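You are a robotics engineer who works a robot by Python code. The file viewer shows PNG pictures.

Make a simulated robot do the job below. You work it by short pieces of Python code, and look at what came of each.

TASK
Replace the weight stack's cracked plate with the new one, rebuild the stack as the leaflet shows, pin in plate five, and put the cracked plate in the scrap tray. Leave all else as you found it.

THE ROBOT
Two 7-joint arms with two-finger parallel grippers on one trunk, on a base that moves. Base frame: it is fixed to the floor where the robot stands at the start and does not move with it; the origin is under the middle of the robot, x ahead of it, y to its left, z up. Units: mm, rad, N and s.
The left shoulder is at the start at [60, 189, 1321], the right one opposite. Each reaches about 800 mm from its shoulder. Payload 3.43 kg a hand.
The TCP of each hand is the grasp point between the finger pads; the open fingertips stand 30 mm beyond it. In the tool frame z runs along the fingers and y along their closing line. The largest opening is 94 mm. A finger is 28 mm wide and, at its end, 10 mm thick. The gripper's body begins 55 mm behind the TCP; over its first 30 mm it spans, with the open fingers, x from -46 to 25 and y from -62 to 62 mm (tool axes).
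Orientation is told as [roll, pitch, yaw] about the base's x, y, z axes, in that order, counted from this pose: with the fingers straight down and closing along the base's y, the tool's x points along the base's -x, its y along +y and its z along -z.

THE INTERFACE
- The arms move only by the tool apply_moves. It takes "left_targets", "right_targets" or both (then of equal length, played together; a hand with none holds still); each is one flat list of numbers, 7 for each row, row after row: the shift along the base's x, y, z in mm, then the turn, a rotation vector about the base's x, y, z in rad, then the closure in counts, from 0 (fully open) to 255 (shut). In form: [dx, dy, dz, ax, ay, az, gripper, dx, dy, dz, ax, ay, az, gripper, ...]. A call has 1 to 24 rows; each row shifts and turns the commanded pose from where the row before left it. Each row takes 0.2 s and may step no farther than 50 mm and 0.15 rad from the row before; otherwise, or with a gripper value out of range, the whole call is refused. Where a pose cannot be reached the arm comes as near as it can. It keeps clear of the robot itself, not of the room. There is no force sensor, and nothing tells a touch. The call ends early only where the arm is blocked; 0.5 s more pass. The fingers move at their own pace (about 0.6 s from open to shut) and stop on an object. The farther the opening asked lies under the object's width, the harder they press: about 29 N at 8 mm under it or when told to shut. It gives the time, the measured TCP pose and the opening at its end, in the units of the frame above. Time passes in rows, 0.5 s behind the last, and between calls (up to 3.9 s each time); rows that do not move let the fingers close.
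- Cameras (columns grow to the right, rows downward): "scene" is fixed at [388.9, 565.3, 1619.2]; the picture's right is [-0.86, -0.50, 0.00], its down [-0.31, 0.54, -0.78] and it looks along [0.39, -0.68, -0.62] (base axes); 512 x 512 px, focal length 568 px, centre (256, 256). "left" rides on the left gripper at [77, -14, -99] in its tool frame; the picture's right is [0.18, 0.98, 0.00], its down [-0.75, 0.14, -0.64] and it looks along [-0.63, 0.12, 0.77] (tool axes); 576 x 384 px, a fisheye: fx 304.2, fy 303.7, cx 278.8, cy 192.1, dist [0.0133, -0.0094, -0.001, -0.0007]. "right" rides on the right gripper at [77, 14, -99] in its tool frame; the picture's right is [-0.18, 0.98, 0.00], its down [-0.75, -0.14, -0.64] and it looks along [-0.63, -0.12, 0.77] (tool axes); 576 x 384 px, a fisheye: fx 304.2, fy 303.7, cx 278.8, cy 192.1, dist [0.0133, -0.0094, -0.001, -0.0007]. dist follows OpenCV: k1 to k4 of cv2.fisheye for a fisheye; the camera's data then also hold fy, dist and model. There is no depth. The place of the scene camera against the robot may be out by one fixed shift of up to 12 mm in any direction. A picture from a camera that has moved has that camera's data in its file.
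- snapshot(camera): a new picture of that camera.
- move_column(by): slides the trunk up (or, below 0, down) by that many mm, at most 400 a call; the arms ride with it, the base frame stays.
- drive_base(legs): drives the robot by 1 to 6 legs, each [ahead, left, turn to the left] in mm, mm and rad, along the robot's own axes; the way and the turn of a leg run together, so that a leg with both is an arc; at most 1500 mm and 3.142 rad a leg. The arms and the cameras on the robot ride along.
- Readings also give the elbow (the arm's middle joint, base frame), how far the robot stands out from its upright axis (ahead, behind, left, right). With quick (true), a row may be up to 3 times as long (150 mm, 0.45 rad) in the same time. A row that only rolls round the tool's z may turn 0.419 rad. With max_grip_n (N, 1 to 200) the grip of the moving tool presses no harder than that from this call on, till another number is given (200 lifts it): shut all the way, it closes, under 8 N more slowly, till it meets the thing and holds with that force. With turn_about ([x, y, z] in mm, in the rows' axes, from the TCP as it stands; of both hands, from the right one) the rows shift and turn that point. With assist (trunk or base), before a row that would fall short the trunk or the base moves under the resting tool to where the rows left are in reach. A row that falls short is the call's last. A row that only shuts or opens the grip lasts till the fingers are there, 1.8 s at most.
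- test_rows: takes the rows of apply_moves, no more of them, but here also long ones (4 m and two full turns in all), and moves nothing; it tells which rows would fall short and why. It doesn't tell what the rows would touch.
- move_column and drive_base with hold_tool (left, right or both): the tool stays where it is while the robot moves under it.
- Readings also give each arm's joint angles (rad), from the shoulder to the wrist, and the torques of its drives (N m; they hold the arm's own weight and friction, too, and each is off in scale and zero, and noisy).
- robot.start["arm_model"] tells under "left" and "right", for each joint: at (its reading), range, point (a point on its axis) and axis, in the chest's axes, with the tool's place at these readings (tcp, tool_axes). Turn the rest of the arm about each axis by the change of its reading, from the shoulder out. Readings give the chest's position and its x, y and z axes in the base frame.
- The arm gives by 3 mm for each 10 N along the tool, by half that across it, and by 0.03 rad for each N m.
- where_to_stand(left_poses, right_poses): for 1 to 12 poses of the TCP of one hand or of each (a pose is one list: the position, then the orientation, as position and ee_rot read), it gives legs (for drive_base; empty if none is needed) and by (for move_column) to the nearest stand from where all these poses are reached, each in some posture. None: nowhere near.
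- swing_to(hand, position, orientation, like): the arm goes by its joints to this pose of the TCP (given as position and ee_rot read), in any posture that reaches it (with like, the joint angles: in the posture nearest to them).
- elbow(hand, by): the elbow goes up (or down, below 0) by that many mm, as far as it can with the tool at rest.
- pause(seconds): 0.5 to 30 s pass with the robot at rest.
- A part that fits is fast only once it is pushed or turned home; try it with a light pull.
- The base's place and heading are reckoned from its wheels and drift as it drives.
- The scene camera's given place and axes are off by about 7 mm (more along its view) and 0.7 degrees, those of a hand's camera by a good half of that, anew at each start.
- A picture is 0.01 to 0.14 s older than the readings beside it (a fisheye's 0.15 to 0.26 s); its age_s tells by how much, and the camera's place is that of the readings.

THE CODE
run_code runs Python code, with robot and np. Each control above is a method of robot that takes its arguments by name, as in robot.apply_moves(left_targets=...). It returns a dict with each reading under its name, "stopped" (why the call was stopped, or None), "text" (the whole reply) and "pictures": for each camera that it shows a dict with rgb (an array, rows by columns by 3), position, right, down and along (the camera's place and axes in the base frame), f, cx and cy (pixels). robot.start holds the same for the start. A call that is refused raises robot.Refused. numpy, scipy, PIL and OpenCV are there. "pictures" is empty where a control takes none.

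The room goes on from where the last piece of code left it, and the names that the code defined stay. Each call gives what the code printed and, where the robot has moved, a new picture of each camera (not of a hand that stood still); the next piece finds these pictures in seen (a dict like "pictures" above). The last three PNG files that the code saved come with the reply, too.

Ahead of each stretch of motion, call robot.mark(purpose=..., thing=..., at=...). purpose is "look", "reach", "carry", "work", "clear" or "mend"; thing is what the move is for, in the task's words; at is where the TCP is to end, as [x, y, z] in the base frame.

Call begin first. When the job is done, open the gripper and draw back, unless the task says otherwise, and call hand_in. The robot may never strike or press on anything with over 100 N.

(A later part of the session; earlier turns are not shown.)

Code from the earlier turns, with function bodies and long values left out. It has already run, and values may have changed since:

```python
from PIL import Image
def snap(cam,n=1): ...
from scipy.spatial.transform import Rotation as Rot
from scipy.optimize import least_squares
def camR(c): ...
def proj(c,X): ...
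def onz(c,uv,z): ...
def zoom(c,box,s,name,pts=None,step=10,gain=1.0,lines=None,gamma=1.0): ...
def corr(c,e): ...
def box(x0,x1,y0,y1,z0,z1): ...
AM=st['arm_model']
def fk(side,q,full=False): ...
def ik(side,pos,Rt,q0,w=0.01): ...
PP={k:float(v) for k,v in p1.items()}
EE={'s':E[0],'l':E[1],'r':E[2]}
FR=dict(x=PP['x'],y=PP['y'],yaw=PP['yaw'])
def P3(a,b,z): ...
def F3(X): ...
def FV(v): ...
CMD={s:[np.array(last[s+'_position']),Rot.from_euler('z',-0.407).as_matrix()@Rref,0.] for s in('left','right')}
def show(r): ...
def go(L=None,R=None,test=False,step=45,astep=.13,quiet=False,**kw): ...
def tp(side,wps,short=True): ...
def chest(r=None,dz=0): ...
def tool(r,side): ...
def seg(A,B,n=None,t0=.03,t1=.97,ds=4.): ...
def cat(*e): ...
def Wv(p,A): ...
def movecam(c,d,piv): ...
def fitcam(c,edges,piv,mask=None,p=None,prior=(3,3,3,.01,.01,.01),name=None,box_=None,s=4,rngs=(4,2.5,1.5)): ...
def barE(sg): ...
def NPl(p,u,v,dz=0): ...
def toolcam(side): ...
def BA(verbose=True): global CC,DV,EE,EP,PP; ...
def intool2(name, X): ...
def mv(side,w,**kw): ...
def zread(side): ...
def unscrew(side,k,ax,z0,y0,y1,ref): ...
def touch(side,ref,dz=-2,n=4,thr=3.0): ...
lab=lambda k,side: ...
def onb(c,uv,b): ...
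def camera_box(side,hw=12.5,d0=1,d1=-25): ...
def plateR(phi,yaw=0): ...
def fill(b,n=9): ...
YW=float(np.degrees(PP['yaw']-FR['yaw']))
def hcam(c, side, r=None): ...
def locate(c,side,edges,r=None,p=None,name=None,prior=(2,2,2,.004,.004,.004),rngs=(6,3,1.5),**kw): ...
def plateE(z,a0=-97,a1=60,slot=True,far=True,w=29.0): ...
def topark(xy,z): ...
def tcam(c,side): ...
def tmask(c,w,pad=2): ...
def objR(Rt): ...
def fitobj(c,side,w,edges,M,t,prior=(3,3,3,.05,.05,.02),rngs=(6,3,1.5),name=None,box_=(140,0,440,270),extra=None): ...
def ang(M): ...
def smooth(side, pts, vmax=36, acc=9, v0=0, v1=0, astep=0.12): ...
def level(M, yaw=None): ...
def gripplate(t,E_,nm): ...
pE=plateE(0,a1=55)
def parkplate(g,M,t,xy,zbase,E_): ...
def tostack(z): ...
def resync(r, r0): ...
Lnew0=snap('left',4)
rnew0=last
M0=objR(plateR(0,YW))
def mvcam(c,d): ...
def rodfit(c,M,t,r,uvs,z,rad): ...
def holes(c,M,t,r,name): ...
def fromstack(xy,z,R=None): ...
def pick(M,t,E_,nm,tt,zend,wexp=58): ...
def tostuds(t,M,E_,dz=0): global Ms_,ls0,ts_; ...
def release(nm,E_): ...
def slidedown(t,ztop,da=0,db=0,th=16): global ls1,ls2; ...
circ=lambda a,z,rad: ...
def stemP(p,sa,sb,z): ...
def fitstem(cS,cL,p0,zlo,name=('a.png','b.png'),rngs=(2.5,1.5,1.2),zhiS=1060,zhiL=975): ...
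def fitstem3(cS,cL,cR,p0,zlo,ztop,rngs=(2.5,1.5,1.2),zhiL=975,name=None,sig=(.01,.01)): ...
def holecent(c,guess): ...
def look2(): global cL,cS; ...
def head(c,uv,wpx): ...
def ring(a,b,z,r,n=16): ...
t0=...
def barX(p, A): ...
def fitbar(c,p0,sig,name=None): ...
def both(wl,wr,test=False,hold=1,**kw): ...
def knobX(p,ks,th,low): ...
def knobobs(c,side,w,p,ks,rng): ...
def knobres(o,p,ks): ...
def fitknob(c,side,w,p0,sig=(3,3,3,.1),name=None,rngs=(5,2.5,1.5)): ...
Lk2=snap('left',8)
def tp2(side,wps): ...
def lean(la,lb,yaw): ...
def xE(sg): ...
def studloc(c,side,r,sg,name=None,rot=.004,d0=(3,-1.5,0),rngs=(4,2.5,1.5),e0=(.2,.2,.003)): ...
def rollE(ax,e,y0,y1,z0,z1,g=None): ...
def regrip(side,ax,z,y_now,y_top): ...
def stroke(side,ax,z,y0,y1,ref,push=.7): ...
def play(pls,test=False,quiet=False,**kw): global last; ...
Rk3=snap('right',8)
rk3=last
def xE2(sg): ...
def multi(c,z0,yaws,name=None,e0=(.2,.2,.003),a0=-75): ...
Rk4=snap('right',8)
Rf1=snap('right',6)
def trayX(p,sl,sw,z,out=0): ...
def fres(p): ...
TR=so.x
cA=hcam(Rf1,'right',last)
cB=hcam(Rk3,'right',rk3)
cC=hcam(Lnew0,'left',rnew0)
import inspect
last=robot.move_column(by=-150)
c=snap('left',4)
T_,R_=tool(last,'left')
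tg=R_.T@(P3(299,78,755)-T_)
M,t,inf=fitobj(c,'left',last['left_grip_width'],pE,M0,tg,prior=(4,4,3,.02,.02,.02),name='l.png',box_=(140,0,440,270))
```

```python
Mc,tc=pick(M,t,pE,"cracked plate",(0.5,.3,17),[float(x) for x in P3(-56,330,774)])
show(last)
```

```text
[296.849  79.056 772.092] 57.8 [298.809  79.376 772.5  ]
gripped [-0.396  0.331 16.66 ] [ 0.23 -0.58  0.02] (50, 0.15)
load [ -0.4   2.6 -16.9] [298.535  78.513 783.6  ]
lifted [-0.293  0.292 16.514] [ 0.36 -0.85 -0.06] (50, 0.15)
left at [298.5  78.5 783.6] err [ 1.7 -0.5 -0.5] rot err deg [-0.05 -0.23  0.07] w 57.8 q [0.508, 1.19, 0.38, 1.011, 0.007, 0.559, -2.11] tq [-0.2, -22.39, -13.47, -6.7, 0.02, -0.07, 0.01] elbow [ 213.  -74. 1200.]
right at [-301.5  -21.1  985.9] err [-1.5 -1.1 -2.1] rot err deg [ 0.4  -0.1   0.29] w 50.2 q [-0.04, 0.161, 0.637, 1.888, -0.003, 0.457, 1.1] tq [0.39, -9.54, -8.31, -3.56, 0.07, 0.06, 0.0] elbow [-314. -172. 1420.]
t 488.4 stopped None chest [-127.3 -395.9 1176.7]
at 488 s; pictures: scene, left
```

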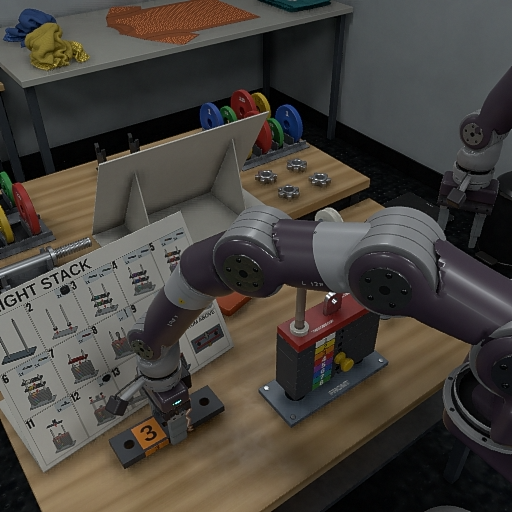

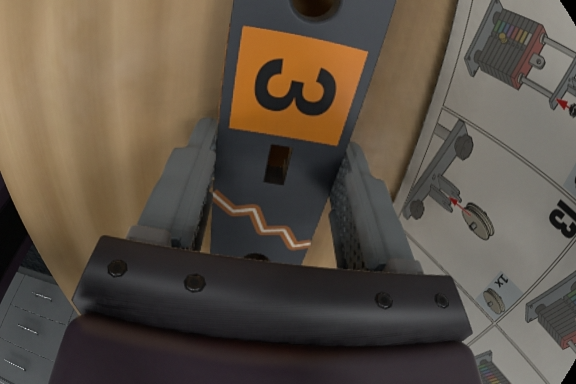

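```python
print(last['text'])
print(robot.start['text'][:2500])
w1=smooth('left',[((292,72,960),None,70),((20,182,995),plateR(0,15))],vmax=40,acc=9)
print(len(w1)); print(tp('left',w1[::2]+[w1[-1]],short=False))
```

```text
clock: 488.4
left_position: [845.6, 106.3, 783.6]
left_ee_rot: [0.001, -0.004, -2.002]
left_grip_width: 57.8
left_joint angles: [0.508, 1.19, 0.38, 1.011, 0.007, 0.559, -2.11]
left_joint torques: [-0.2, -22.39, -13.47, -6.7, 0.02, -0.07, 0.01]
left_elbow: [671.5, 90.1, 1200.0]
right_position: [511.1, -401.7, 985.9]
right_ee_rot: [-0.007, 0.002, -1.46]
right_grip_width: 50.2
right_joint angles: [-0.04, 0.161, 0.637, 1.888, -0.003, 0.457, 1.1]
right_joint torques: [0.39, -9.54, -8.31, -3.56, 0.07, 0.06, 0.0]
right_elbow: [368.7, -351.7, 1420.4]
left joints allow a turn about the tool's z of: [0.873, -5.061]
trunk travel left (down, up): [-747.0, 243.0]
robot x, y, heading: [233.8, -94.5, -0.408]
stands out: [536.0, 239.0, 528.0, 260.0]
chest position: [239.2, -90.4, 1176.7]
chest axes: [[0.9185, -0.3953, -0.0029], [0.3953, 0.9185, -0.0017], [0.0033, 0.0004, 1.0]]
clock: 0.0
left_position: [407.2, 75.1, 1259.8]
left_ee_rot: [0.0, 0.001, 0.0]
left_grip_width: 94.0
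left_joint angles: [-0.314, 0.284, 0.068, 1.902, 0.0, 0.887, 0.314]
left_joint torques: [-0.44, -9.91, -7.68, -4.96, 0.04, -0.06, 0.03]
left_elbow: [181.7, 149.0, 1609.7]
right_position: [313.9, -271.7, 1305.9]
right_ee_rot: [0.001, 0.002, 0.002]
right_grip_width: 94.1
right_joint angles: [0.311, -0.065, 0.059, 2.187, 0.0, 0.96, -0.311]
right_joint torques: [0.3, -5.87, -6.2, -5.39, 0.06, 0.09, 0.0]
right_elbow: [85.1, -193.8, 1636.7]
trunk travel left (down, up): [-893.0, 97.0]
robot x, y, heading: [-0.1, 0.8, -0.001]
stands out: [457.0, 230.0, 271.0, 332.0]
chest position: [0.9, -0.6, 1320.8]
chest axes: [[1.0, 0.0, -0.0009], [0.0, 1.0, 0.0005], [0.0009, -0.0005, 1.0]]
17
every row is in reach
at 488 s; pictures: scene
```

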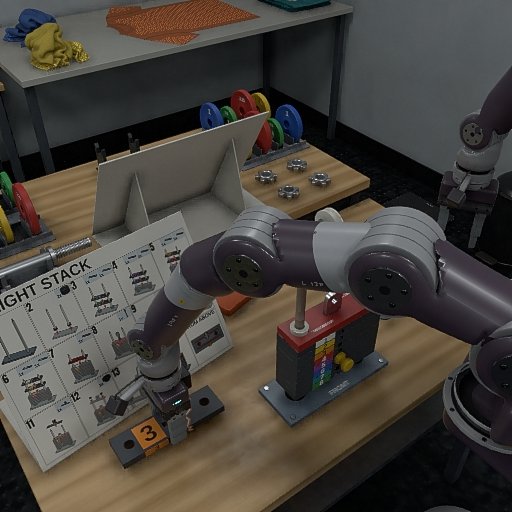

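```python
pics=[(k,v) for k,v in list(globals().items()) if isinstance(v,dict) and 'rgb' in v]
for k,v in pics: print(k,v['rgb'].shape,F3(v['position']).round(0),FV(v['along']).round(2))
cs=corr(snap('scene',4),EE['s'])
for uv in[(160,511),(484,357),(369,198)]: print('bench',F3(onz(cs,uv,740)))
zoom(cs,(280,330,512,512),5,'s.png',gain=2.5,step=20)
st=robot.start['pictures']
im=Image.new('RGB',(1152,384)); im.paste(Image.fromarray(st['left']['rgb']),(0,0)); im.paste(Image.fromarray(st['right']['rgb']),(576,0)); im.resize((1728,576)).save('st.png')
```

```text
S0 (512, 512, 3) [ 533. -525. 1619.] [-0.46  0.63 -0.62]
L0 (384, 576, 3) [  48. -374. 1360.] [ 0.36  0.53 -0.77]
S1 (512, 512, 3) [ 533. -525. 1619.] [-0.46  0.63 -0.62]
L1 (384, 576, 3) [ -65.  -67. 1361.] [ 0.13  0.63 -0.77]
R1 (384, 576, 3) [-385. -159. 1405.] [-0.11  0.63 -0.77]
n (512, 512, 3) [ 533. -525. 1619.] [-0.46  0.63 -0.62]
L2 (384, 576, 3) [256.   9. 994.] [ 0.12  0.89 -0.43]
R2 (384, 576, 3) [ -75.  -62. 1301.] [-0.12  0.63 -0.76]
S2 (512, 512, 3) [ 533. -525. 1619.] [-0.46  0.63 -0.62]
R3 (384, 576, 3) [ -64.  -77. 1217.] [-0.12  0.63 -0.77]
S3 (512, 512, 3) [ 533. -525. 1619.] [-0.46  0.63 -0.62]
c (384, 576, 3) [377.  63. 913.] [-0.63  0.12 -0.76]
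Ra (384, 576, 3) [ -61.  -74. 1192.] [-0.12  0.63 -0.77]
Rb (384, 576, 3) [ -61.  -74. 1192.] [-0.12  0.63 -0.77]
Rc_ (384, 576, 3) [-151.  -14. 1193.] [ 0.63  0.12 -0.77]
S4 (512, 512, 3) [ 533. -525. 1619.] [-0.46  0.63 -0.62]
Rd (384, 576, 3) [ -69.   77. 1194.] [-0.05 -0.64 -0.76]
S5 (512, 512, 3) [ 533. -525. 1619.] [-0.46  0.63 -0.62]
cc (384, 576, 3) [-406.   -8.  889.] [ 0.58  0.27 -0.77]
c2 (384, 576, 3) [ -11.   34. 1193.] [-0.58 -0.28 -0.76]
Re (384, 576, 3) [ -80.  -75. 1195.] [ 0.04  0.63 -0.77]
S6 (512, 512, 3) [ 533. -525. 1619.] [-0.46  0.63 -0.62]
Rf (384, 576, 3) [  -5.   35. 1196.] [-0.58 -0.28 -0.77]
Rh (384, 576, 3) [ -69.   79. 1199.] [-0.05 -0.64 -0.76]
Ri (384, 576, 3) [ -71.   79. 1200.] [-0.05 -0.64 -0.76]
S7 (512, 512, 3) [ 533. -525. 1619.] [-0.46  0.63 -0.62]
Rj (384, 576, 3) [-120.  -64. 1195.] [ 0.36  0.53 -0.77]
Rk (384, 576, 3) [ -68.   78. 1205.] [-0.05 -0.64 -0.77]
S8 (512, 512, 3) [ 533. -525. 1619.] [-0.46  0.63 -0.62]
Rfree_R (384, 576, 3) [ -68.   78. 1205.] [-0.05 -0.64 -0.77]
Rl (384, 576, 3) [-406.   -8.  889.] [ 0.58  0.27 -0.77]
S9 (512, 512, 3) [ 533. -525. 1619.] [-0.46  0.63 -0.62]
Rpark1 (384, 576, 3) [-407.  -10.  876.] [ 0.58  0.27 -0.77]
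L3 (384, 576, 3) [ 152.   27. 1216.] [-0.6  -0.21 -0.77]
La (384, 576, 3) [ 148.   29. 1190.] [-0.61 -0.21 -0.77]
Lb (384, 576, 3) [  73.   79. 1192.] [ 0.02 -0.64 -0.77]
Lc (384, 576, 3) [  73.   80. 1200.] [ 0.01 -0.64 -0.77]
Lfree (384, 576, 3) [  73.   80. 1200.] [ 0.01 -0.64 -0.77]
R4 (384, 576, 3) [-116.  -12. 1212.] [ 0.63  0.12 -0.77]
Lpark2 (384, 576, 3) [  56. -174.  871.] [ 0.12  0.63 -0.77]
Rc0 (384, 576, 3) [-111.  -14. 1179.] [ 0.63  0.12 -0.77]
Rc1 (384, 576, 3) [-111.  -13. 1182.] [ 0.62  0.12 -0.78]
Rc2 (384, 576, 3) [-110.  -13. 1189.] [ 0.62  0.12 -0.78]
Rc3 (384, 576, 3) [-110.  -12. 1198.] [ 0.62  0.12 -0.77]
Sx (512, 512, 3) [ 533. -525. 1619.] [-0.46  0.63 -0.62]
Rc4 (384, 576, 3) [-483.  -88.  869.] [ 0.63  0.12 -0.76]
R5 (384, 576, 3) [  14. -198.  904.] [-0.12  0.93 -0.35]
S10 (512, 512, 3) [ 533. -525. 1619.] [-0.46  0.63 -0.62]
Rp0 (384, 576, 3) [  12. -164.  907.] [-0.12  0.89 -0.43]
Rp1 (384, 576, 3) [  14. -200.  907.] [-0.12  0.9  -0.43]
Rp2 (384, 576, 3) [  16. -216.  907.] [-0.12  0.9  -0.43]
Sy (512, 512, 3) [ 533. -525. 1619.] [-0.46  0.63 -0.62]
Rp3 (384, 576, 3) [  14. -203.  895.] [-0.12  0.92 -0.37]
Sz (512, 512, 3) [ 533. -525. 1619.] [-0.46  0.63 -0.62]
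R6 (384, 576, 3) [  12. -136. 1036.] [-0.11  0.92 -0.38]
S11 (512, 512, 3) [ 533. -525. 1619.] [-0.46  0.63 -0.62]
Rs0 (384, 576, 3) [  14. -118. 1012.] [-0.12  0.91 -0.39]
Rs1 (384, 576, 3) [  14. -119. 1151.] [-0.12  0.92 -0.38]
Rs2 (384, 576, 3) [-389.  -88. 1186.] [ 0.69  0.62 -0.38]
cs (512, 512, 3) [ 535. -500. 1615.] [-0.47  0.63 -0.62]
L4 (384, 576, 3) [  72.  -23. 1088.] [-0.63  0.18 -0.76]
L5 (384, 576, 3) [  72.  -23. 1088.] [-0.63  0.18 -0.76]
Lt0 (384, 576, 3) [  71.  -23. 1037.] [-0.63  0.18 -0.76]
Lt1 (384, 576, 3) [  71.  -22. 1037.] [-0.63  0.18 -0.76]
Lt2 (384, 576, 3) [  72.  -23. 1050.] [-0.63  0.18 -0.75]
Lt3 (384, 576, 3) [  72.  -22. 1176.] [-0.63  0.18 -0.76]
Lt4 (384, 576, 3) [ 376. -111.  884.] [-0.62  0.13 -0.78]
Lt5 (384, 576, 3) [ 375. -111.  879.] [-0.6   0.13 -0.79]
Lpt (384, 576, 3) [ 374. -112.  876.] [-0.6   0.13 -0.79]
La1 (384, 576, 3) [  74.  -23. 1045.] [-0.63  0.18 -0.75]
Lg1 (384, 576, 3) [  76.  -23. 1018.] [-0.63  0.18 -0.75]
Le1 (384, 576, 3) [  74.  -20. 1179.] [-0.63  0.18 -0.76]
La2 (384, 576, 3) [  75.  -21. 1022.] [-0.63  0.18 -0.75]
Lg2 (384, 576, 3) [  75.  -23. 1002.] [-0.63  0.18 -0.75]
Le2 (384, 576, 3) [  76.  -23. 1180.] [-0.63  0.18 -0.76]
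La3 (384, 576, 3) [  75.  -23. 1007.] [-0.63  0.18 -0.75]
Lg3 (384, 576, 3) [ 75. -22. 987.] [-0.63  0.18 -0.76]
Le3 (384, 576, 3) [  75.  -21. 1178.] [-0.63  0.18 -0.75]
Lpc (384, 576, 3) [379.  58. 870.] [-0.63  0.15 -0.76]
Lnew0 (384, 576, 3) [-219.  126. 1081.] [-0.48  0.43 -0.77]
Snew0 (512, 512, 3) [ 533. -525. 1619.] [-0.46  0.63 -0.62]
Ln1 (384, 576, 3) [  82.  -15. 1234.] [-0.63  0.12 -0.77]
Rn1 (384, 576, 3) [-387.  -86. 1186.] [ 0.68  0.62 -0.38]
Sn1 (512, 512, 3) [ 533. -525. 1619.] [-0.46  0.63 -0.62]
Ln2 (384, 576, 3) [  75.  -12. 1204.] [-0.63  0.12 -0.77]
Sn2 (512, 512, 3) [ 533. -525. 1619.] [-0.46  0.63 -0.62]
Ln3 (384, 576, 3) [  73.  -12. 1184.] [-0.63  0.11 -0.77]
S (512, 512, 3) [ 533. -525. 1619.] [-0.46  0.63 -0.62]
Lu0 (384, 576, 3) [ 376. -106.  908.] [-0.63  0.12 -0.77]
ct (384, 576, 3) [-122. -574.  -99.] [-0.15 -0.62  0.77]
Lu2 (384, 576, 3) [  76.  -12. 1186.] [-0.63  0.12 -0.77]
Lv0 (384, 576, 3) [  74.  -23. 1184.] [-0.63  0.18 -0.75]
Sv0 (512, 512, 3) [ 533. -525. 1619.] [-0.46  0.63 -0.62]
Rv0 (384, 576, 3) [-388.  -87. 1185.] [ 0.69  0.62 -0.38]
Lw0 (384, 576, 3) [ 267.  -83. 1094.] [-0.75  0.32 -0.58]
Sw0 (512, 512, 3) [ 533. -525. 1619.] [-0.46  0.63 -0.62]
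Rw0 (384, 576, 3) [  13. -122. 1176.] [-0.13  0.92 -0.38]
cL (384, 576, 3) [ 271.  -88. 1093.] [-0.74  0.34 -0.58]
cS0 (512, 512, 3) [ 535. -500. 1616.] [-0.47  0.63 -0.62]
cS (512, 512, 3) [ 535. -500. 1616.] [-0.47  0.63 -0.62]
c_ (384, 576, 3) [  13. -122. 1176.] [-0.13  0.92 -0.38]
Rs5 (384, 576, 3) [  12. -117. 1013.] [-0.13  0.91 -0.4 ]
Rq0 (384, 576, 3) [  10. -203.  911.] [-0.13  0.92 -0.37]
L_ (384, 576, 3) [ 267.  -85. 1094.] [-0.75  0.33 -0.58]
c3 (384, 576, 3) [ -69.   79. 1192.] [-0.05 -0.65 -0.76]
Rq3 (384, 576, 3) [  13. -166.  908.] [-0.13  0.89 -0.43]
Rq4 (384, 576, 3) [  13. -165.  909.] [-0.13  0.89 -0.44]
Rx0 (384, 576, 3) [-491.  -88.  906.] [ 0.63  0.13 -0.77]
Rx1 (384, 576, 3) [-114.  -14. 1203.] [ 0.63  0.12 -0.77]
Sx1 (512, 512, 3) [ 533. -525. 1619.] [-0.46  0.63 -0.62]
Rx2 (384, 576, 3) [-115.  -13. 1191.] [ 0.63  0.12 -0.77]
Sx2 (512, 512, 3) [ 533. -525. 1619.] [-0.46  0.63 -0.62]
Sx3 (512, 512, 3) [ 533. -525. 1619.] [-0.46  0.63 -0.62]
Rk0 (384, 576, 3) [-409.   -8.  910.] [ 0.58  0.27 -0.77]
Lk0 (384, 576, 3) [  52. -173.  908.] [ 0.12  0.63 -0.77]
Rk1 (384, 576, 3) [-406.   -8.  870.] [ 0.59  0.26 -0.76]
Lk1 (384, 576, 3) [  54. -172.  870.] [ 0.15  0.63 -0.76]
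Lk2 (384, 576, 3) [  61.   77. 1221.] [ 0.08 -0.62 -0.78]
Sk2 (512, 512, 3) [ 533. -525. 1619.] [-0.46  0.63 -0.62]
Lk3 (384, 576, 3) [  67.   81. 1206.] [ 0.04 -0.64 -0.77]
Sk3 (512, 512, 3) [ 533. -525. 1619.] [-0.46  0.63 -0.62]
Lk4 (384, 576, 3) [  70.   80. 1200.] [ 0.02 -0.65 -0.76]
Sk4 (512, 512, 3) [ 533. -525. 1619.] [-0.46  0.63 -0.62]
Lk5 (384, 576, 3) [  69.   79. 1196.] [ 0.03 -0.64 -0.76]
Rk3 (384, 576, 3) [ -73.   79. 1202.] [-0.05 -0.64 -0.76]
Sk5 (512, 512, 3) [ 533. -525. 1619.] [-0.46  0.63 -0.62]
Rk4 (384, 576, 3) [ -73.   76. 1197.] [-0.05 -0.64 -0.76]
Sf (512, 512, 3) [ 533. -525. 1619.] [-0.46  0.63 -0.62]
Rf1 (384, 576, 3) [-229.  -48. 1236.] [-0.61  0.21 -0.77]
cV (384, 576, 3) [  80.  -26. 1184.] [-0.63  0.18 -0.75]
cSs (512, 512, 3) [ 535. -500. 1616.] [-0.47  0.63 -0.62]
cA (384, 576, 3) [-228.  -49. 1234.] [-0.61  0.22 -0.76]
cB (384, 576, 3) [ -71.   80. 1199.] [-0.05 -0.65 -0.76]
cC (384, 576, 3) [-218.  125. 1080.] [-0.47  0.43 -0.77]
bench [387.447 -42.93  740.   ]
bench [-297.029 -151.286  740.   ]
bench [-539.657  411.518  740.   ]
at 488 s; pictures: s.png, st.png
```

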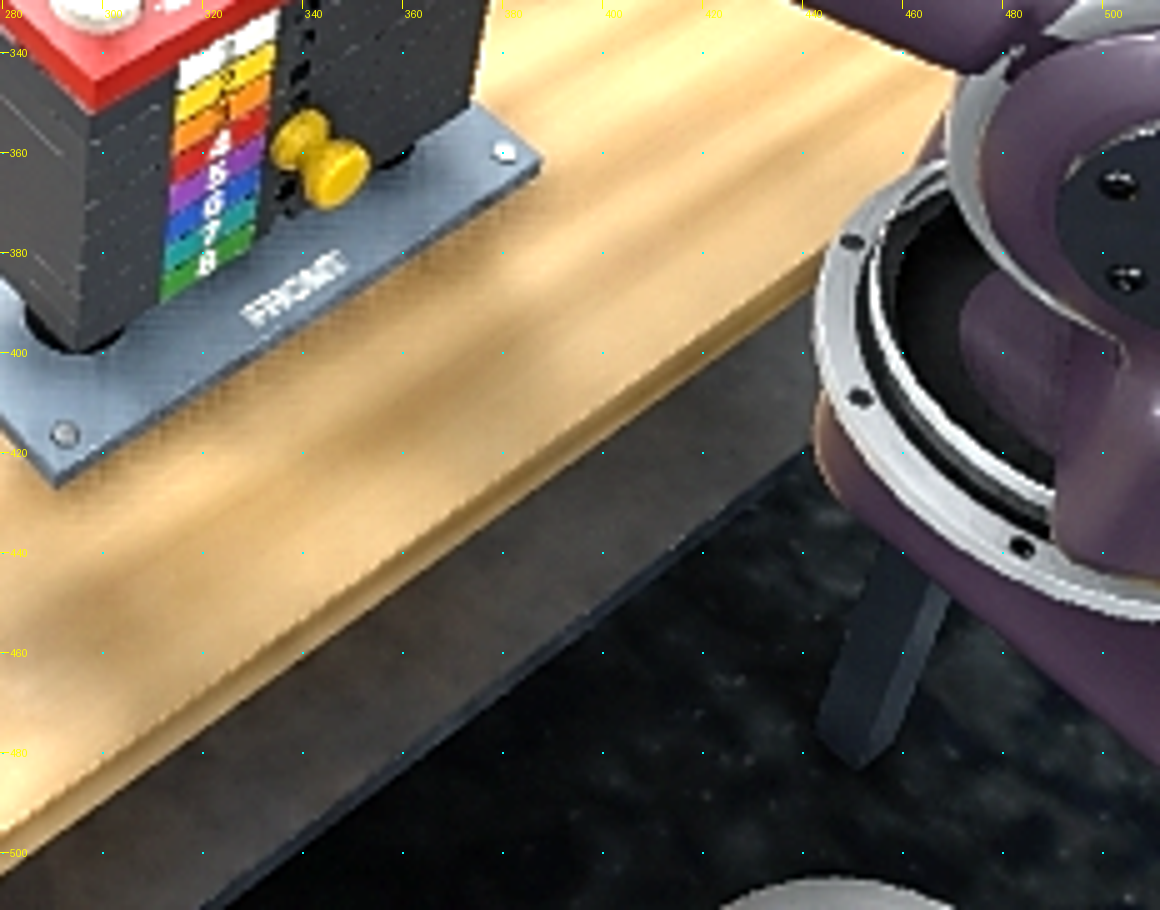

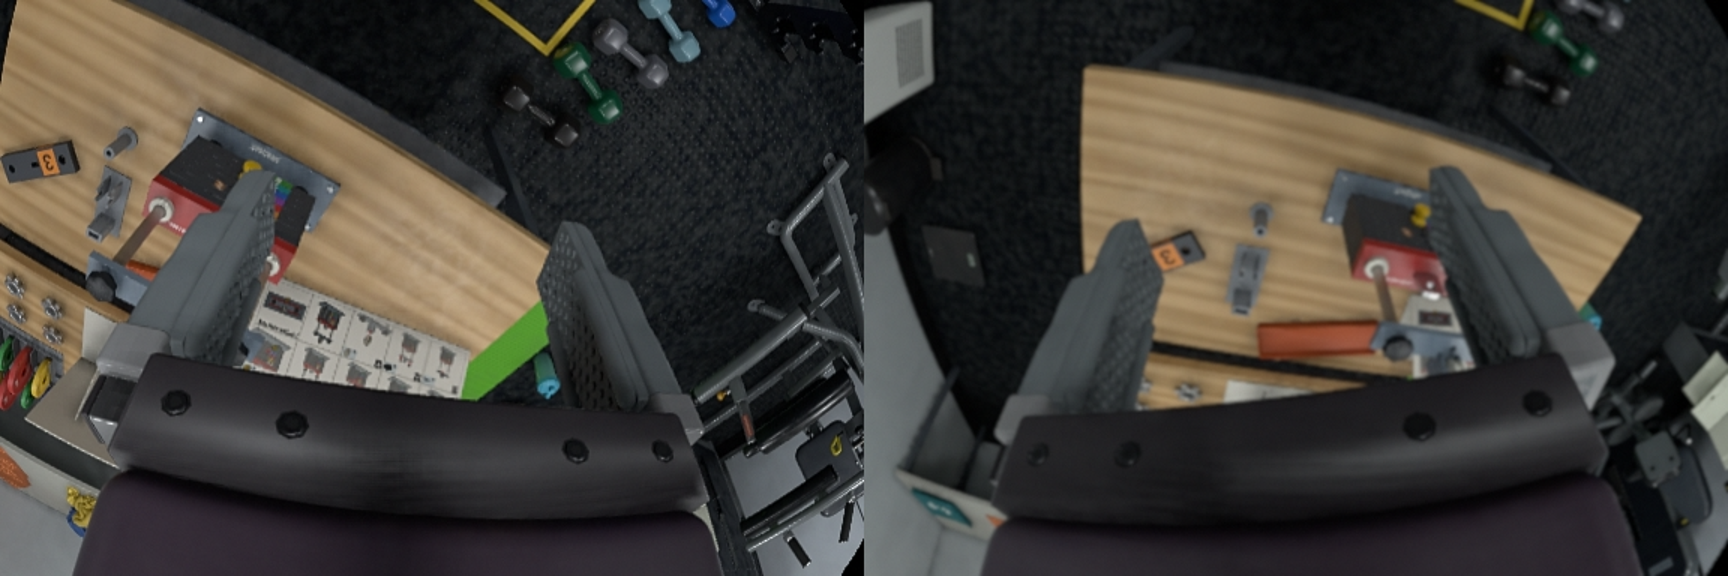

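```python
zoom(Rk4,(0,0,576,260),2.4,'a.png',gain=2.0,step=20)
zoom(Lk2,(0,0,576,260),2.4,'b.png',gain=2.0,step=20)
zoom(Rf1,(0,0,576,384),2.4,'c.png',gain=2.0,step=20)
print(F3(onz(cs,(451,483),0)))
for z in (150,200,250,300,400):
    print(z,F3(onz(cs,(320,511),z)),F3(onz(cs,(440,420),z)),F3(onz(cs,(448,505),z)))
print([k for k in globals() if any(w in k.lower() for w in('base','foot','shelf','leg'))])
```

```text
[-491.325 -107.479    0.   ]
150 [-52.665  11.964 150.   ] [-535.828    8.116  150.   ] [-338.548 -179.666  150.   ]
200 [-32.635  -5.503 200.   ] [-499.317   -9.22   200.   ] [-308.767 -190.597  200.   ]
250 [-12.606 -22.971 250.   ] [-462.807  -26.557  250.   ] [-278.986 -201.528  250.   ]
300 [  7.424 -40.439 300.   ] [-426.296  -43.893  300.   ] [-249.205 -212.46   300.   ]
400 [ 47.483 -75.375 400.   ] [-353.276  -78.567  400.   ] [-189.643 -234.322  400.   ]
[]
at 488 s; pictures: a.png, b.png, c.png
```

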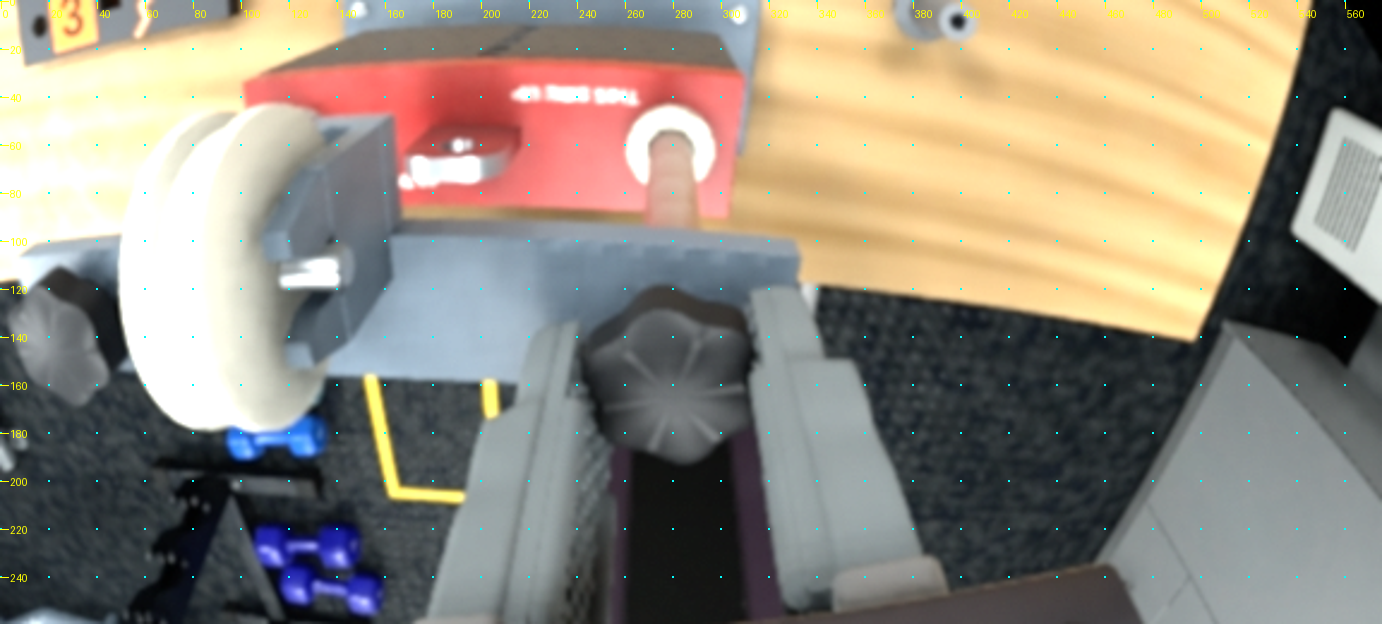

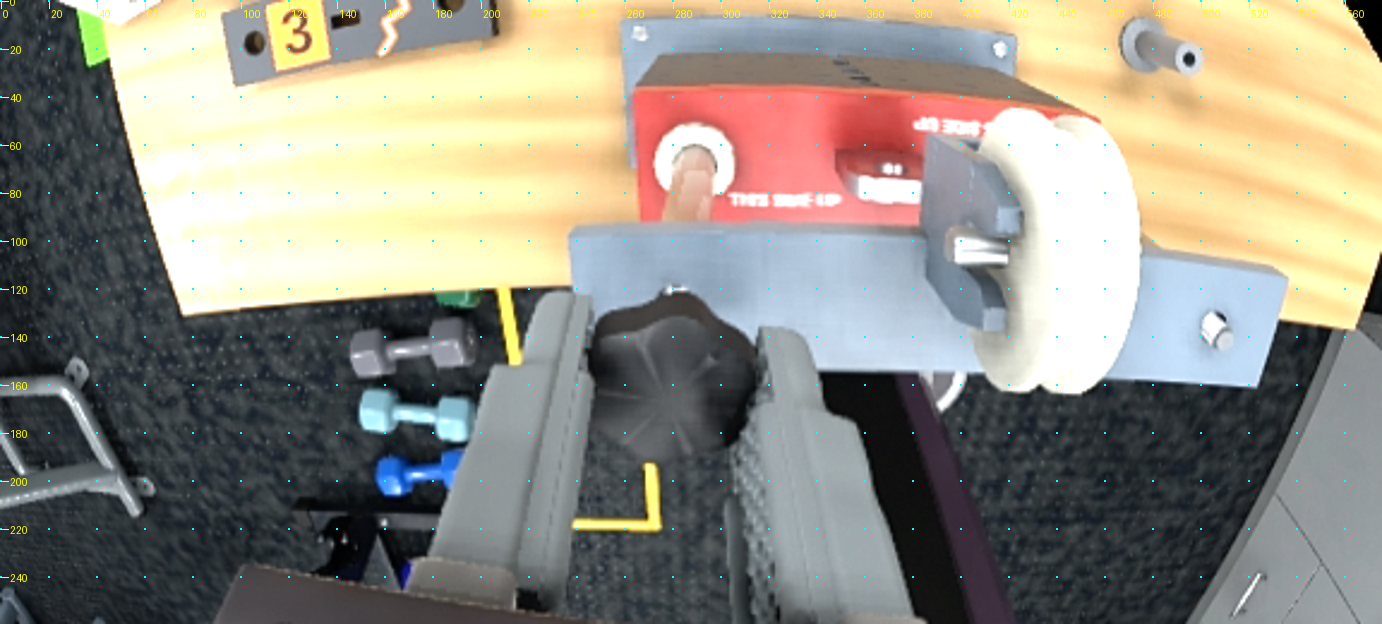

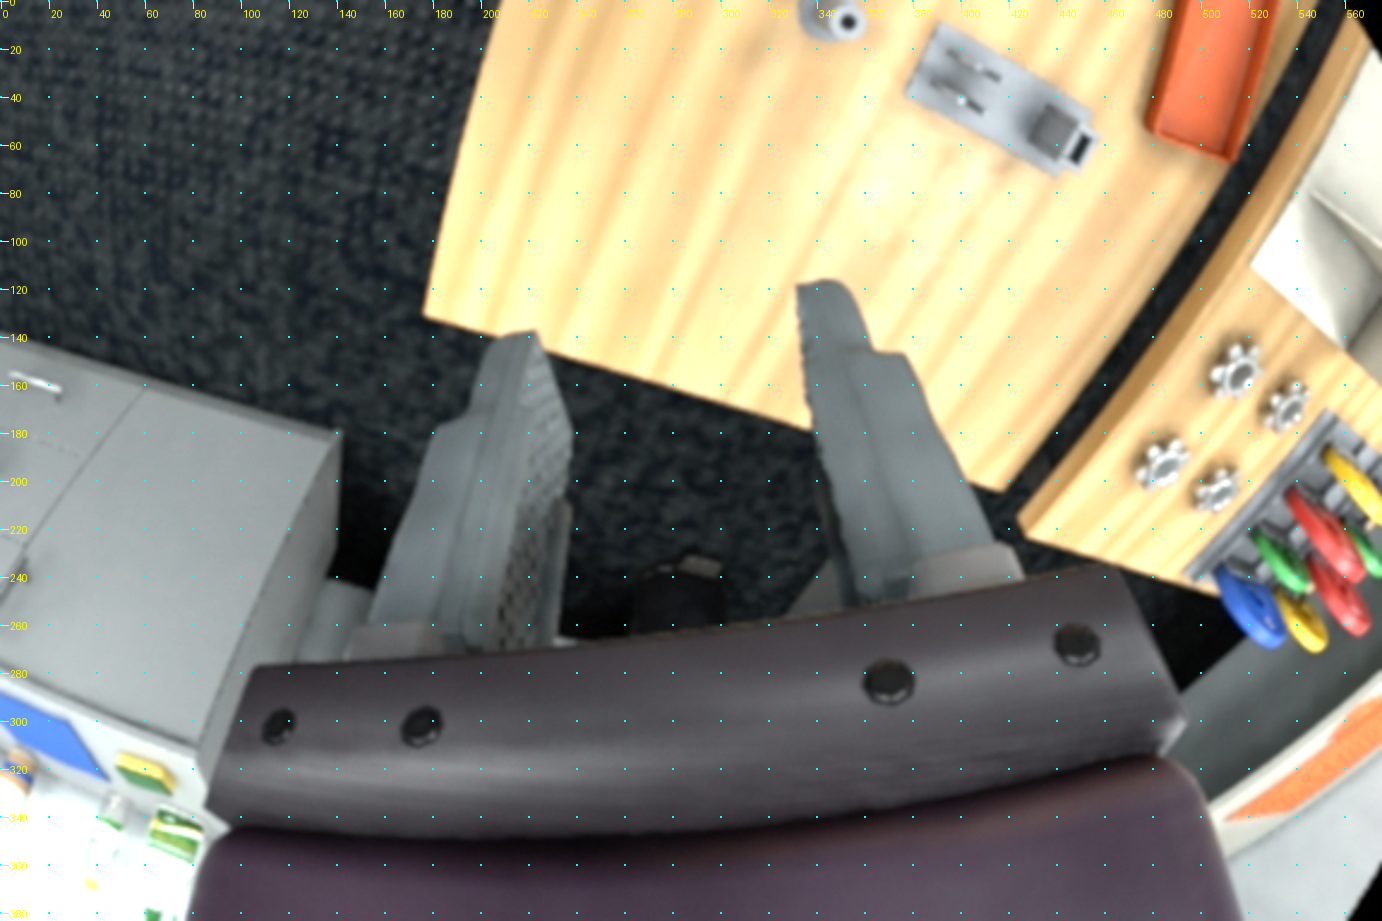

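```python
print(AM['left']['range'])
c0,Rc0_=chest(last); bx,by,bh=last['robot x, y, heading']; B=np.array([bx,by,0])
def simarm(abz,Rw,turn,q0,dz=0):
    Rt=Rot.from_rotvec([0,0,turn]).as_matrix(); c=B+Rt@(c0-B)+[0,0,dz]; Rc=Rt@Rc0_
    o=ik('left',Rc.T@(P3(*abz)-c),Rc.T@Rw,np.array(q0,float),.5)
    q=o[0] if isinstance(o,tuple) else o
    p,R,P,A=fk('left',q,True)
    return q,np.array([F3(c+Rc@x) for x in list(P)+[p]])
obs=np.array([(a,b,z) for a in(-25,25) for b in(-5,52) for z in(1100,1125)]+[(0,22,1127),(-80,0,1077),(-97,0,1077),(80,0,1077),(-105,25,1055),(-105,-25,1055)])
def clear(P):
    pts=np.vstack([np.linspace(P[i],P[i+1],20) for i in range(len(P)-1)])
    d=np.linalg.norm(pts[:,None]-obs[None],axis=2); return d.min().round(0),obs[d.min(0).argmin()]
q=last['left_joint angles']
for abz,yw,tu in[((292,72,900),0,0),((200,110,975),5,0),((100,150,985),10,0),((20,182,995),15,0),((20,182,995),15,-.4),((20,182,995),15,-.8),((20,182,995),15,-1.28),((-20,260,950),15,-1.28),((-56,330,900),15,-1.28),((-56,330,820),15,-1.28),((-56,330,774),15,-1.28)]:
    q,P=simarm(abz,plateR(0,yw),tu,q); print(abz,tu,np.round(q,2),'tcp',P[-1].round(0),'sh',P[1].round(0),'el',P[3].round(0),clear(P))
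```

```text
[[-2.25147, 2.25147], [-0.31416, 2.70526], [-0.45379, 1.65806], [0.03491, 2.56563], [-2.86234, 2.86234], [-2.00713, 0.95993], [-3.00197, 3.00197]]
(292, 72, 900) 0 [ 0.5   0.85  0.39  1.26 -0.    0.64 -2.08] tcp [292.  72. 900.] sh [  63. -339. 1177.] el [ 200.  -94. 1300.] (np.float64(212.0), array([  80,    0, 1077]))
(200, 110, 975) 0 [ 0.29  0.69  0.35  1.33 -0.    0.77 -1.78] tcp [200. 110. 975.] sh [  63. -339. 1177.] el [ 138.  -95. 1349.] (np.float64(163.0), array([  80,    0, 1077]))
(100, 150, 985) 0 [ 0.06  0.75  0.3   1.24 -0.    0.86 -1.47] tcp [100. 150. 985.] sh [  63. -339. 1177.] el [  83.  -76. 1341.] (np.float64(123.0), array([  25,   52, 1125]))
(20, 182, 995) 0 [-0.09  1.05 -0.16  1.3  -0.    0.95 -1.23] tcp [ 20. 182. 995.] sh [  63. -339. 1177.] el [  40.  -58. 1329.] (np.float64(130.0), array([  25,   52, 1125]))
(20, 182, 995) -0.4 [ 0.38  0.8  -0.07  1.69 -0.    0.71 -1.3 ] tcp [ 20. 182. 995.] sh [  24. -268. 1177.] el [  22.  -22. 1382.] (np.float64(130.0), array([  25,   52, 1100]))
(20, 182, 995) -0.8 [ 0.94  0.67 -0.02  1.89  0.    0.59 -1.46] tcp [ 20. 182. 995.] sh [ -40. -217. 1177.] el [  -7.    4. 1405.] (np.float64(130.0), array([  25,   52, 1100]))
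(20, 182, 995) -1.28 [ 1.66  0.68 -0.02  1.88  0.    0.6  -1.7 ] tcp [ 20. 182. 995.] sh [-134. -194. 1177.] el [ -49.   14. 1404.] (np.float64(130.0), array([  25,   52, 1100]))
(-20, 260, 950) -1.28 [ 1.52  0.94 -0.06  1.59  0.    0.67 -1.56] tcp [-20. 260. 950.] sh [-134. -194. 1177.] el [ -68.   70. 1345.] (np.float64(173.0), array([-105,  -25, 1055]))
(-56, 330, 900) -1.28 [ 1.42  1.25 -0.12  1.2   0.    0.82 -1.46] tcp [-56. 330. 900.] sh [-134. -194. 1177.] el [ -89.  111. 1264.] (np.float64(137.0), array([ -25,   -5, 1125]))
(-56, 330, 820) -1.28 [ 1.42  1.44 -0.11  1.05  0.    0.75 -1.46] tcp [-56. 330. 820.] sh [-134. -194. 1177.] el [ -87.  122. 1199.] (np.float64(103.0), array([ -25,   52, 1125]))
(-56, 330, 774) -1.28 [ 1.42  1.59 -0.12  0.91  0.    0.75 -1.46] tcp [-56. 330. 774.] sh [-134. -194. 1177.] el [ -87.  122. 1153.] (np.float64(80.0), array([ -25,   52, 1125]))
at 488 s; pictures: none, as the robot has not moved
```

```python
robot.mark(purpose="carry",thing="cracked plate",at=[float(x) for x in P3(-56,330,774)])
w1=smooth('left',[((292,74,950),None,80),((15,177,988),plateR(0,15))],vmax=38,acc=9)
print(tp('left',w1))
r=go(L=w1,astep=.151)
ok_=not(r['stopped'] or 'as far as' in r['text']) and r['left_grip_width']>56
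if ok_:
    r0=last
    last=robot.drive_base(legs=[[0,0,-1.35]],hold_tool='left'); print(last['text'])
    TL=list(CMD['left']); resync(last,r0); show(last)
    print(F3(tool(r0,'left')[0]),F3(tool(last,'left')[0]))
```

```text
every row is in reach
left at [ 17.  176.7 986.5] err [ 2.  -0.3 -1.5] rot err deg [-0.34  0.27 -0.24] w 57.8 q [-0.096, 0.838, 0.258, 1.101, -0.007, 0.937, -1.223] tq [-0.27, -22.42, -14.98, -8.28, 0.03, -0.06, 0.04] elbow [  38.  -67. 1326.]
right at [-303.1  -20.8  984.7] err [-3.1 -0.8 -3.3] rot err deg [ 0.25 -0.14  0.29] w 50.2 q [-0.042, 0.161, 0.637, 1.89, -0.005, 0.456, 1.101] tq [0.42, -10.01, -8.44, -3.71, 0.09, 0.08, -0.02] elbow [-314. -172. 1420.]
t 492.6 stopped None chest [-129.6 -394.9 1176.3]
clock: 503.9
left_position: [820.0, -198.3, 986.3]
left_ee_rot: [0.002, -0.001, -1.743]
left_grip_width: 57.8
left_joint angles: [1.747, 0.443, 0.48, 1.569, 0.002, 0.642, -1.721]
left_joint torques: [-0.37, -17.17, -13.28, -7.06, 0.01, -0.1, 0.0]
left_elbow: [623.5, -193.0, 1390.1]
right_position: [-9.6, -423.8, 985.4]
right_ee_rot: [-0.006, -0.001, -2.823]
right_grip_width: 50.2
right_joint angles: [-0.038, 0.168, 0.635, 1.883, -0.003, 0.459, 1.094]
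right_joint torques: [0.15, -10.24, -8.47, -3.57, 0.05, 0.1, 0.04]
right_elbow: [13.1, -274.1, 1419.2]
trunk travel left (down, up): [-749.0, 241.0]
robot x, y, heading: [234.7, -94.7, -1.77]
stands out: [429.0, 256.0, 642.0, 254.0]
chest position: [239.0, -92.3, 1176.7]
chest axes: [[-0.1978, -0.9802, -0.0001], [0.9802, -0.1978, -0.0025], [0.0024, -0.0006, 1.0]]
left at [  9.7 178.7 986.3] err [ 2.  -0.3 -1.5] rot err deg [-0.35  0.26 -0.24] w 57.8 q [1.747, 0.443, 0.48, 1.569, 0.002, 0.642, -1.721] tq [-0.37, -17.17, -13.28, -7.06, 0.01, -0.1, 0.0] elbow [ -65.   -3. 1390.]
right at [-533.  -488.1  985.4] err [ 0.2 -3.2 -3.3] rot err deg [0.19 0.21 0.28] w 50.2 q [-0.038, 0.168, 0.635, 1.883, -0.003, 0.459, 1.094] tq [0.15, -10.24, -8.47, -3.57, 0.05, 0.1, 0.04] elbow [-387. -528. 1419.]
t 503.9 stopped None chest [-129.1 -395.3 1176.7]
[ 16.956 176.703 986.5  ] [  9.746 178.7   986.3  ]
at 504 s; pictures: scene, right, left
```

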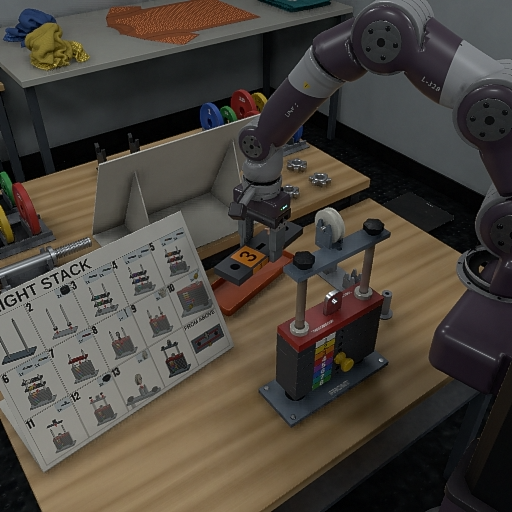

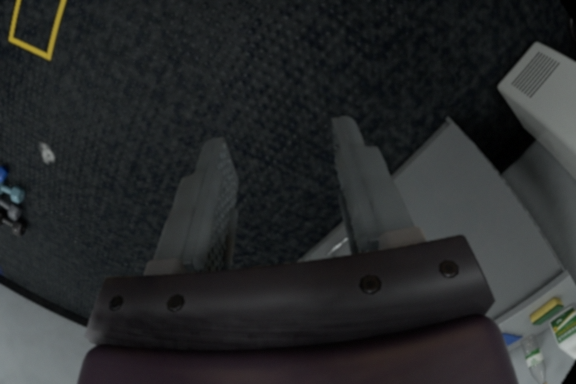

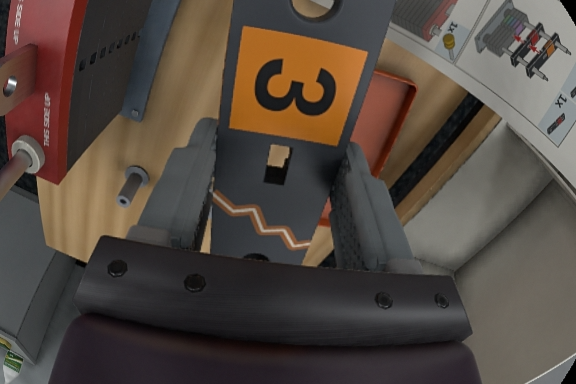

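```python
Lx0=snap('left',4); c=hcam(Lx0,'left')
rim=trayX(TR,[-1,1,1,-1,-1],[-1,-1,1,1,-1],TR[5])
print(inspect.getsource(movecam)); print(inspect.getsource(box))
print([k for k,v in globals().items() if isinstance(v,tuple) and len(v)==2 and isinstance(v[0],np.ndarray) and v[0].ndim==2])
print({k:round(v,1) for k,v in PP.items()})
zoom(c,(0,0,576,280),2.6,'l.png',lines=[rim],step=20,gain=1.5)
zoom(c,(300,40,460,240),6,'l2.png',lines=[rim],step=10,gain=1.5)
M3,t3,inf=fitobj(Lx0,'left',last['left_grip_width'],pE,Mc,tc); print(t3,ang(M3),inf)
```

```text
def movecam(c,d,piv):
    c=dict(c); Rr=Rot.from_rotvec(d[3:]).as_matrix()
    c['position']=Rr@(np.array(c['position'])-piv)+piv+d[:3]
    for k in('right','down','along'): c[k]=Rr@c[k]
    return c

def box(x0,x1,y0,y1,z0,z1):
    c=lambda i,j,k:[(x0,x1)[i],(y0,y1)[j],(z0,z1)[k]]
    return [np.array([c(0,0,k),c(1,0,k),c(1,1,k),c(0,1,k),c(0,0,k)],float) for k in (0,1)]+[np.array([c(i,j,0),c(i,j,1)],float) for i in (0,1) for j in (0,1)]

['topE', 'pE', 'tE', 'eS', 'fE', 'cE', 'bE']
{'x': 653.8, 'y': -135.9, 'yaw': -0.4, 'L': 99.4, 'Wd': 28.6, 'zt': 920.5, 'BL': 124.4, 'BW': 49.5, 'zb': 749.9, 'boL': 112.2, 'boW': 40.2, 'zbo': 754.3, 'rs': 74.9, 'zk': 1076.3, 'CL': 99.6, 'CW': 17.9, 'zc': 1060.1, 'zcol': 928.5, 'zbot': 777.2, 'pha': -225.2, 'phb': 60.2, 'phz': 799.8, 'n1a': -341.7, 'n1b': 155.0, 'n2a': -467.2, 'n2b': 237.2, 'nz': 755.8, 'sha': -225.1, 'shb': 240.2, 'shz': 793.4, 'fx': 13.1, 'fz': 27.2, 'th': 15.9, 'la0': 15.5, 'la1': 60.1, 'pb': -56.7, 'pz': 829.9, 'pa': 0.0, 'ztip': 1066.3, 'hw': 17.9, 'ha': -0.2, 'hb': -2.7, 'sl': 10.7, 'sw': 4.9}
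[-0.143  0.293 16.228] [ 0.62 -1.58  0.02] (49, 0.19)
at 504 s; pictures: l.png, l2.png
```

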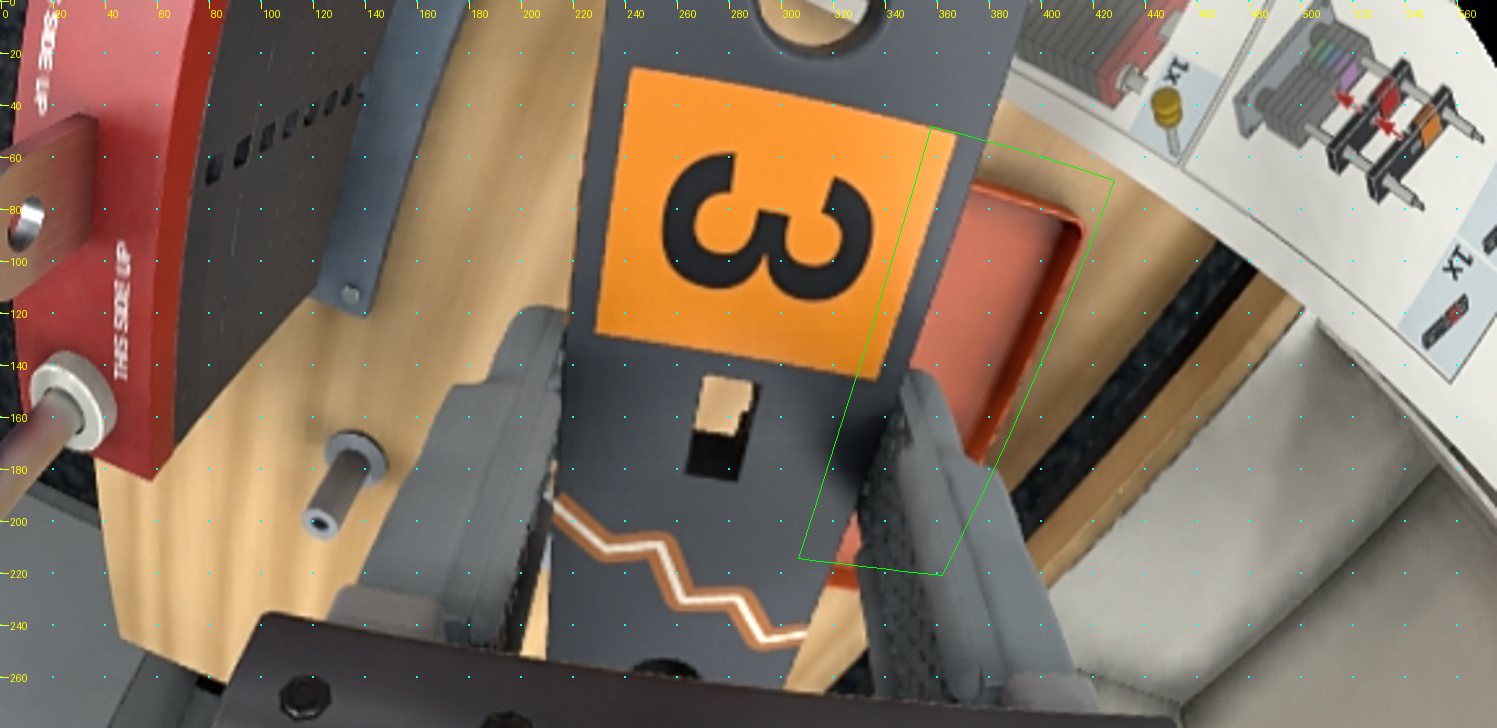

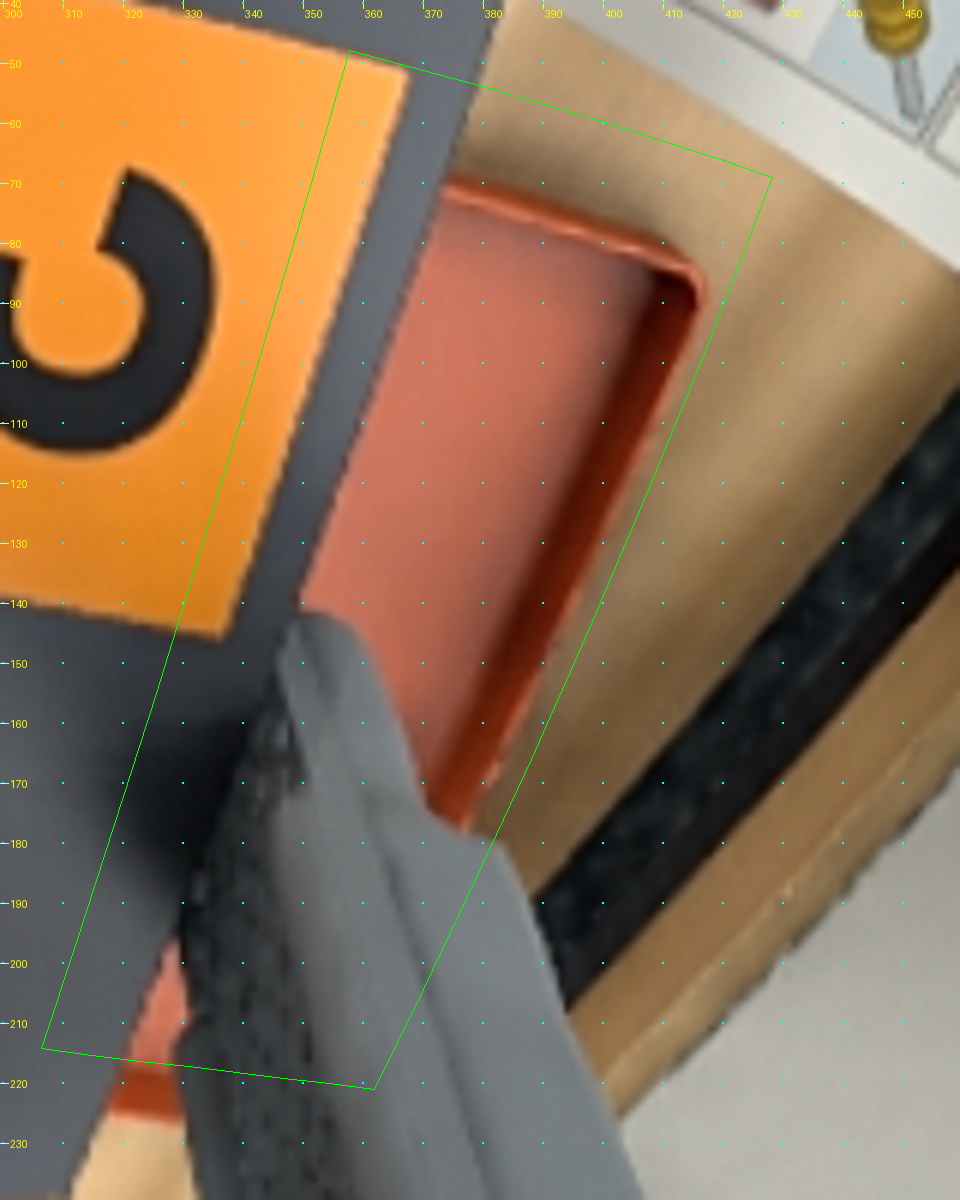

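```python
c=hcam(Lx0,'left')
bx,by,bh=last['robot x, y, heading']; B=np.array([bx,by,0.])
Xs=np.vstack([trayX(TR,1,1,TR[5]),Wv(PP,[[-PP['L'],PP['Wd'],PP['zt']],[-PP['BL'],PP['BW'],740],[PP['pha'],PP['phb'],PP['phz']],[-PP['boL'],PP['boW'],PP['zbo']]])])
uv=np.array([(418.5,85),(58,184),(139,122),(122.5,200.5),(134.5,112.5)])
f=lambda d:np.r_[(proj(movecam(c,np.r_[d[:3],0,0,d[3]],B),Xs)-uv).ravel(),d[:3]/[4,4,2]]
so=least_squares(f,np.zeros(4)); print(so.x,so.fun.round(1))
d0=np.r_[so.x[:3],0,0,so.x[3]]; c1=movecam(c,d0,B)
def trayE(p):
    t=np.radians(p[2]); X=lambda sl,sw:np.array([p[0]+sl*p[3]*np.cos(t)+sw*p[4]*np.sin(t),p[1]-sl*p[3]*np.sin(t)+sw*p[4]*np.cos(t),p[5]])
    return X
X_=trayE(TR)
L_,Wd_,zt_=PP['L'],PP['Wd'],PP['zt']
Ed=cat(seg(X_(.9,1),X_(-.1,1)),seg(X_(-1,-.6),X_(-1,-.1)),seg((-L_,Wd_,zt_),(20,Wd_,zt_)),seg((-L_,Wd_,zt_),(-L_,0,zt_)),seg((-L_,Wd_,zt_-16),(-L_,Wd_,800)),seg((-PP['BL'],PP['BW'],740),(0,PP['BW'],740)),seg((-PP['BL'],PP['BW'],749.9),(-PP['BL'],25,749.9)))
d1,c2,inf=fitcam(c1,Ed,np.array(c1['position']),prior=(2,2,2,.004,.004,.006),rngs=(2.5,1.5))
print(d1,inf)
zoom(c2,(0,0,576,280),2.6,'l.png',lines=[rim]+[Wv(PP,l) for l in box(-L_,L_,-Wd_,Wd_,777,zt_)]+[Wv(PP,l) for l in box(-PP['BL'],PP['BL'],-PP['BW'],PP['BW'],740,750)],step=0,gain=1.5)
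# true world -> odometry frame
def T2O(X,ctrue,codo): return np.array(codo['position'])+(np.atleast_2d(X)-ctrue['position'])@camR(ctrue).T@camR(codo)
Cn=T2O(trayX(TR,[0,1,-1],0,TR[5]),c2,c); Cn=np.array([F3(x) for x in Cn]); print(Cn,np.degrees(np.arctan2(-(Cn[1]-Cn[2])[1],(Cn[1]-Cn[2])[0])))
print('pulley/knob in odometry',[F3(x).round(0) for x in T2O(Wv(PP,[[-25,52,1125],[-75,0,1077],[118,323,1000],[103,166,740]]),c2,c)])
```

```text
[3.354 3.962 2.902 0.026] [ 0.1  0.7 -1.6  0.4  3.1 -3.2 -0.3  1.  -0.8  1.2  0.8  1.   1.5]
[ 1.236  4.399  1.923 -0.003  0.004  0.009] (114, 0.11)
[[ -83.677  329.123  752.793]
 [  38.495  301.387  753.225]
 [-205.849  356.858  752.36 ]] 12.790394191315174
pulley/knob in odometry [array([ -47.,   54., 1119.]), array([ -94.,   -0., 1071.]), array([ 86., 331., 996.]), array([ 78., 174., 735.])]
at 504 s; pictures: l.png
```

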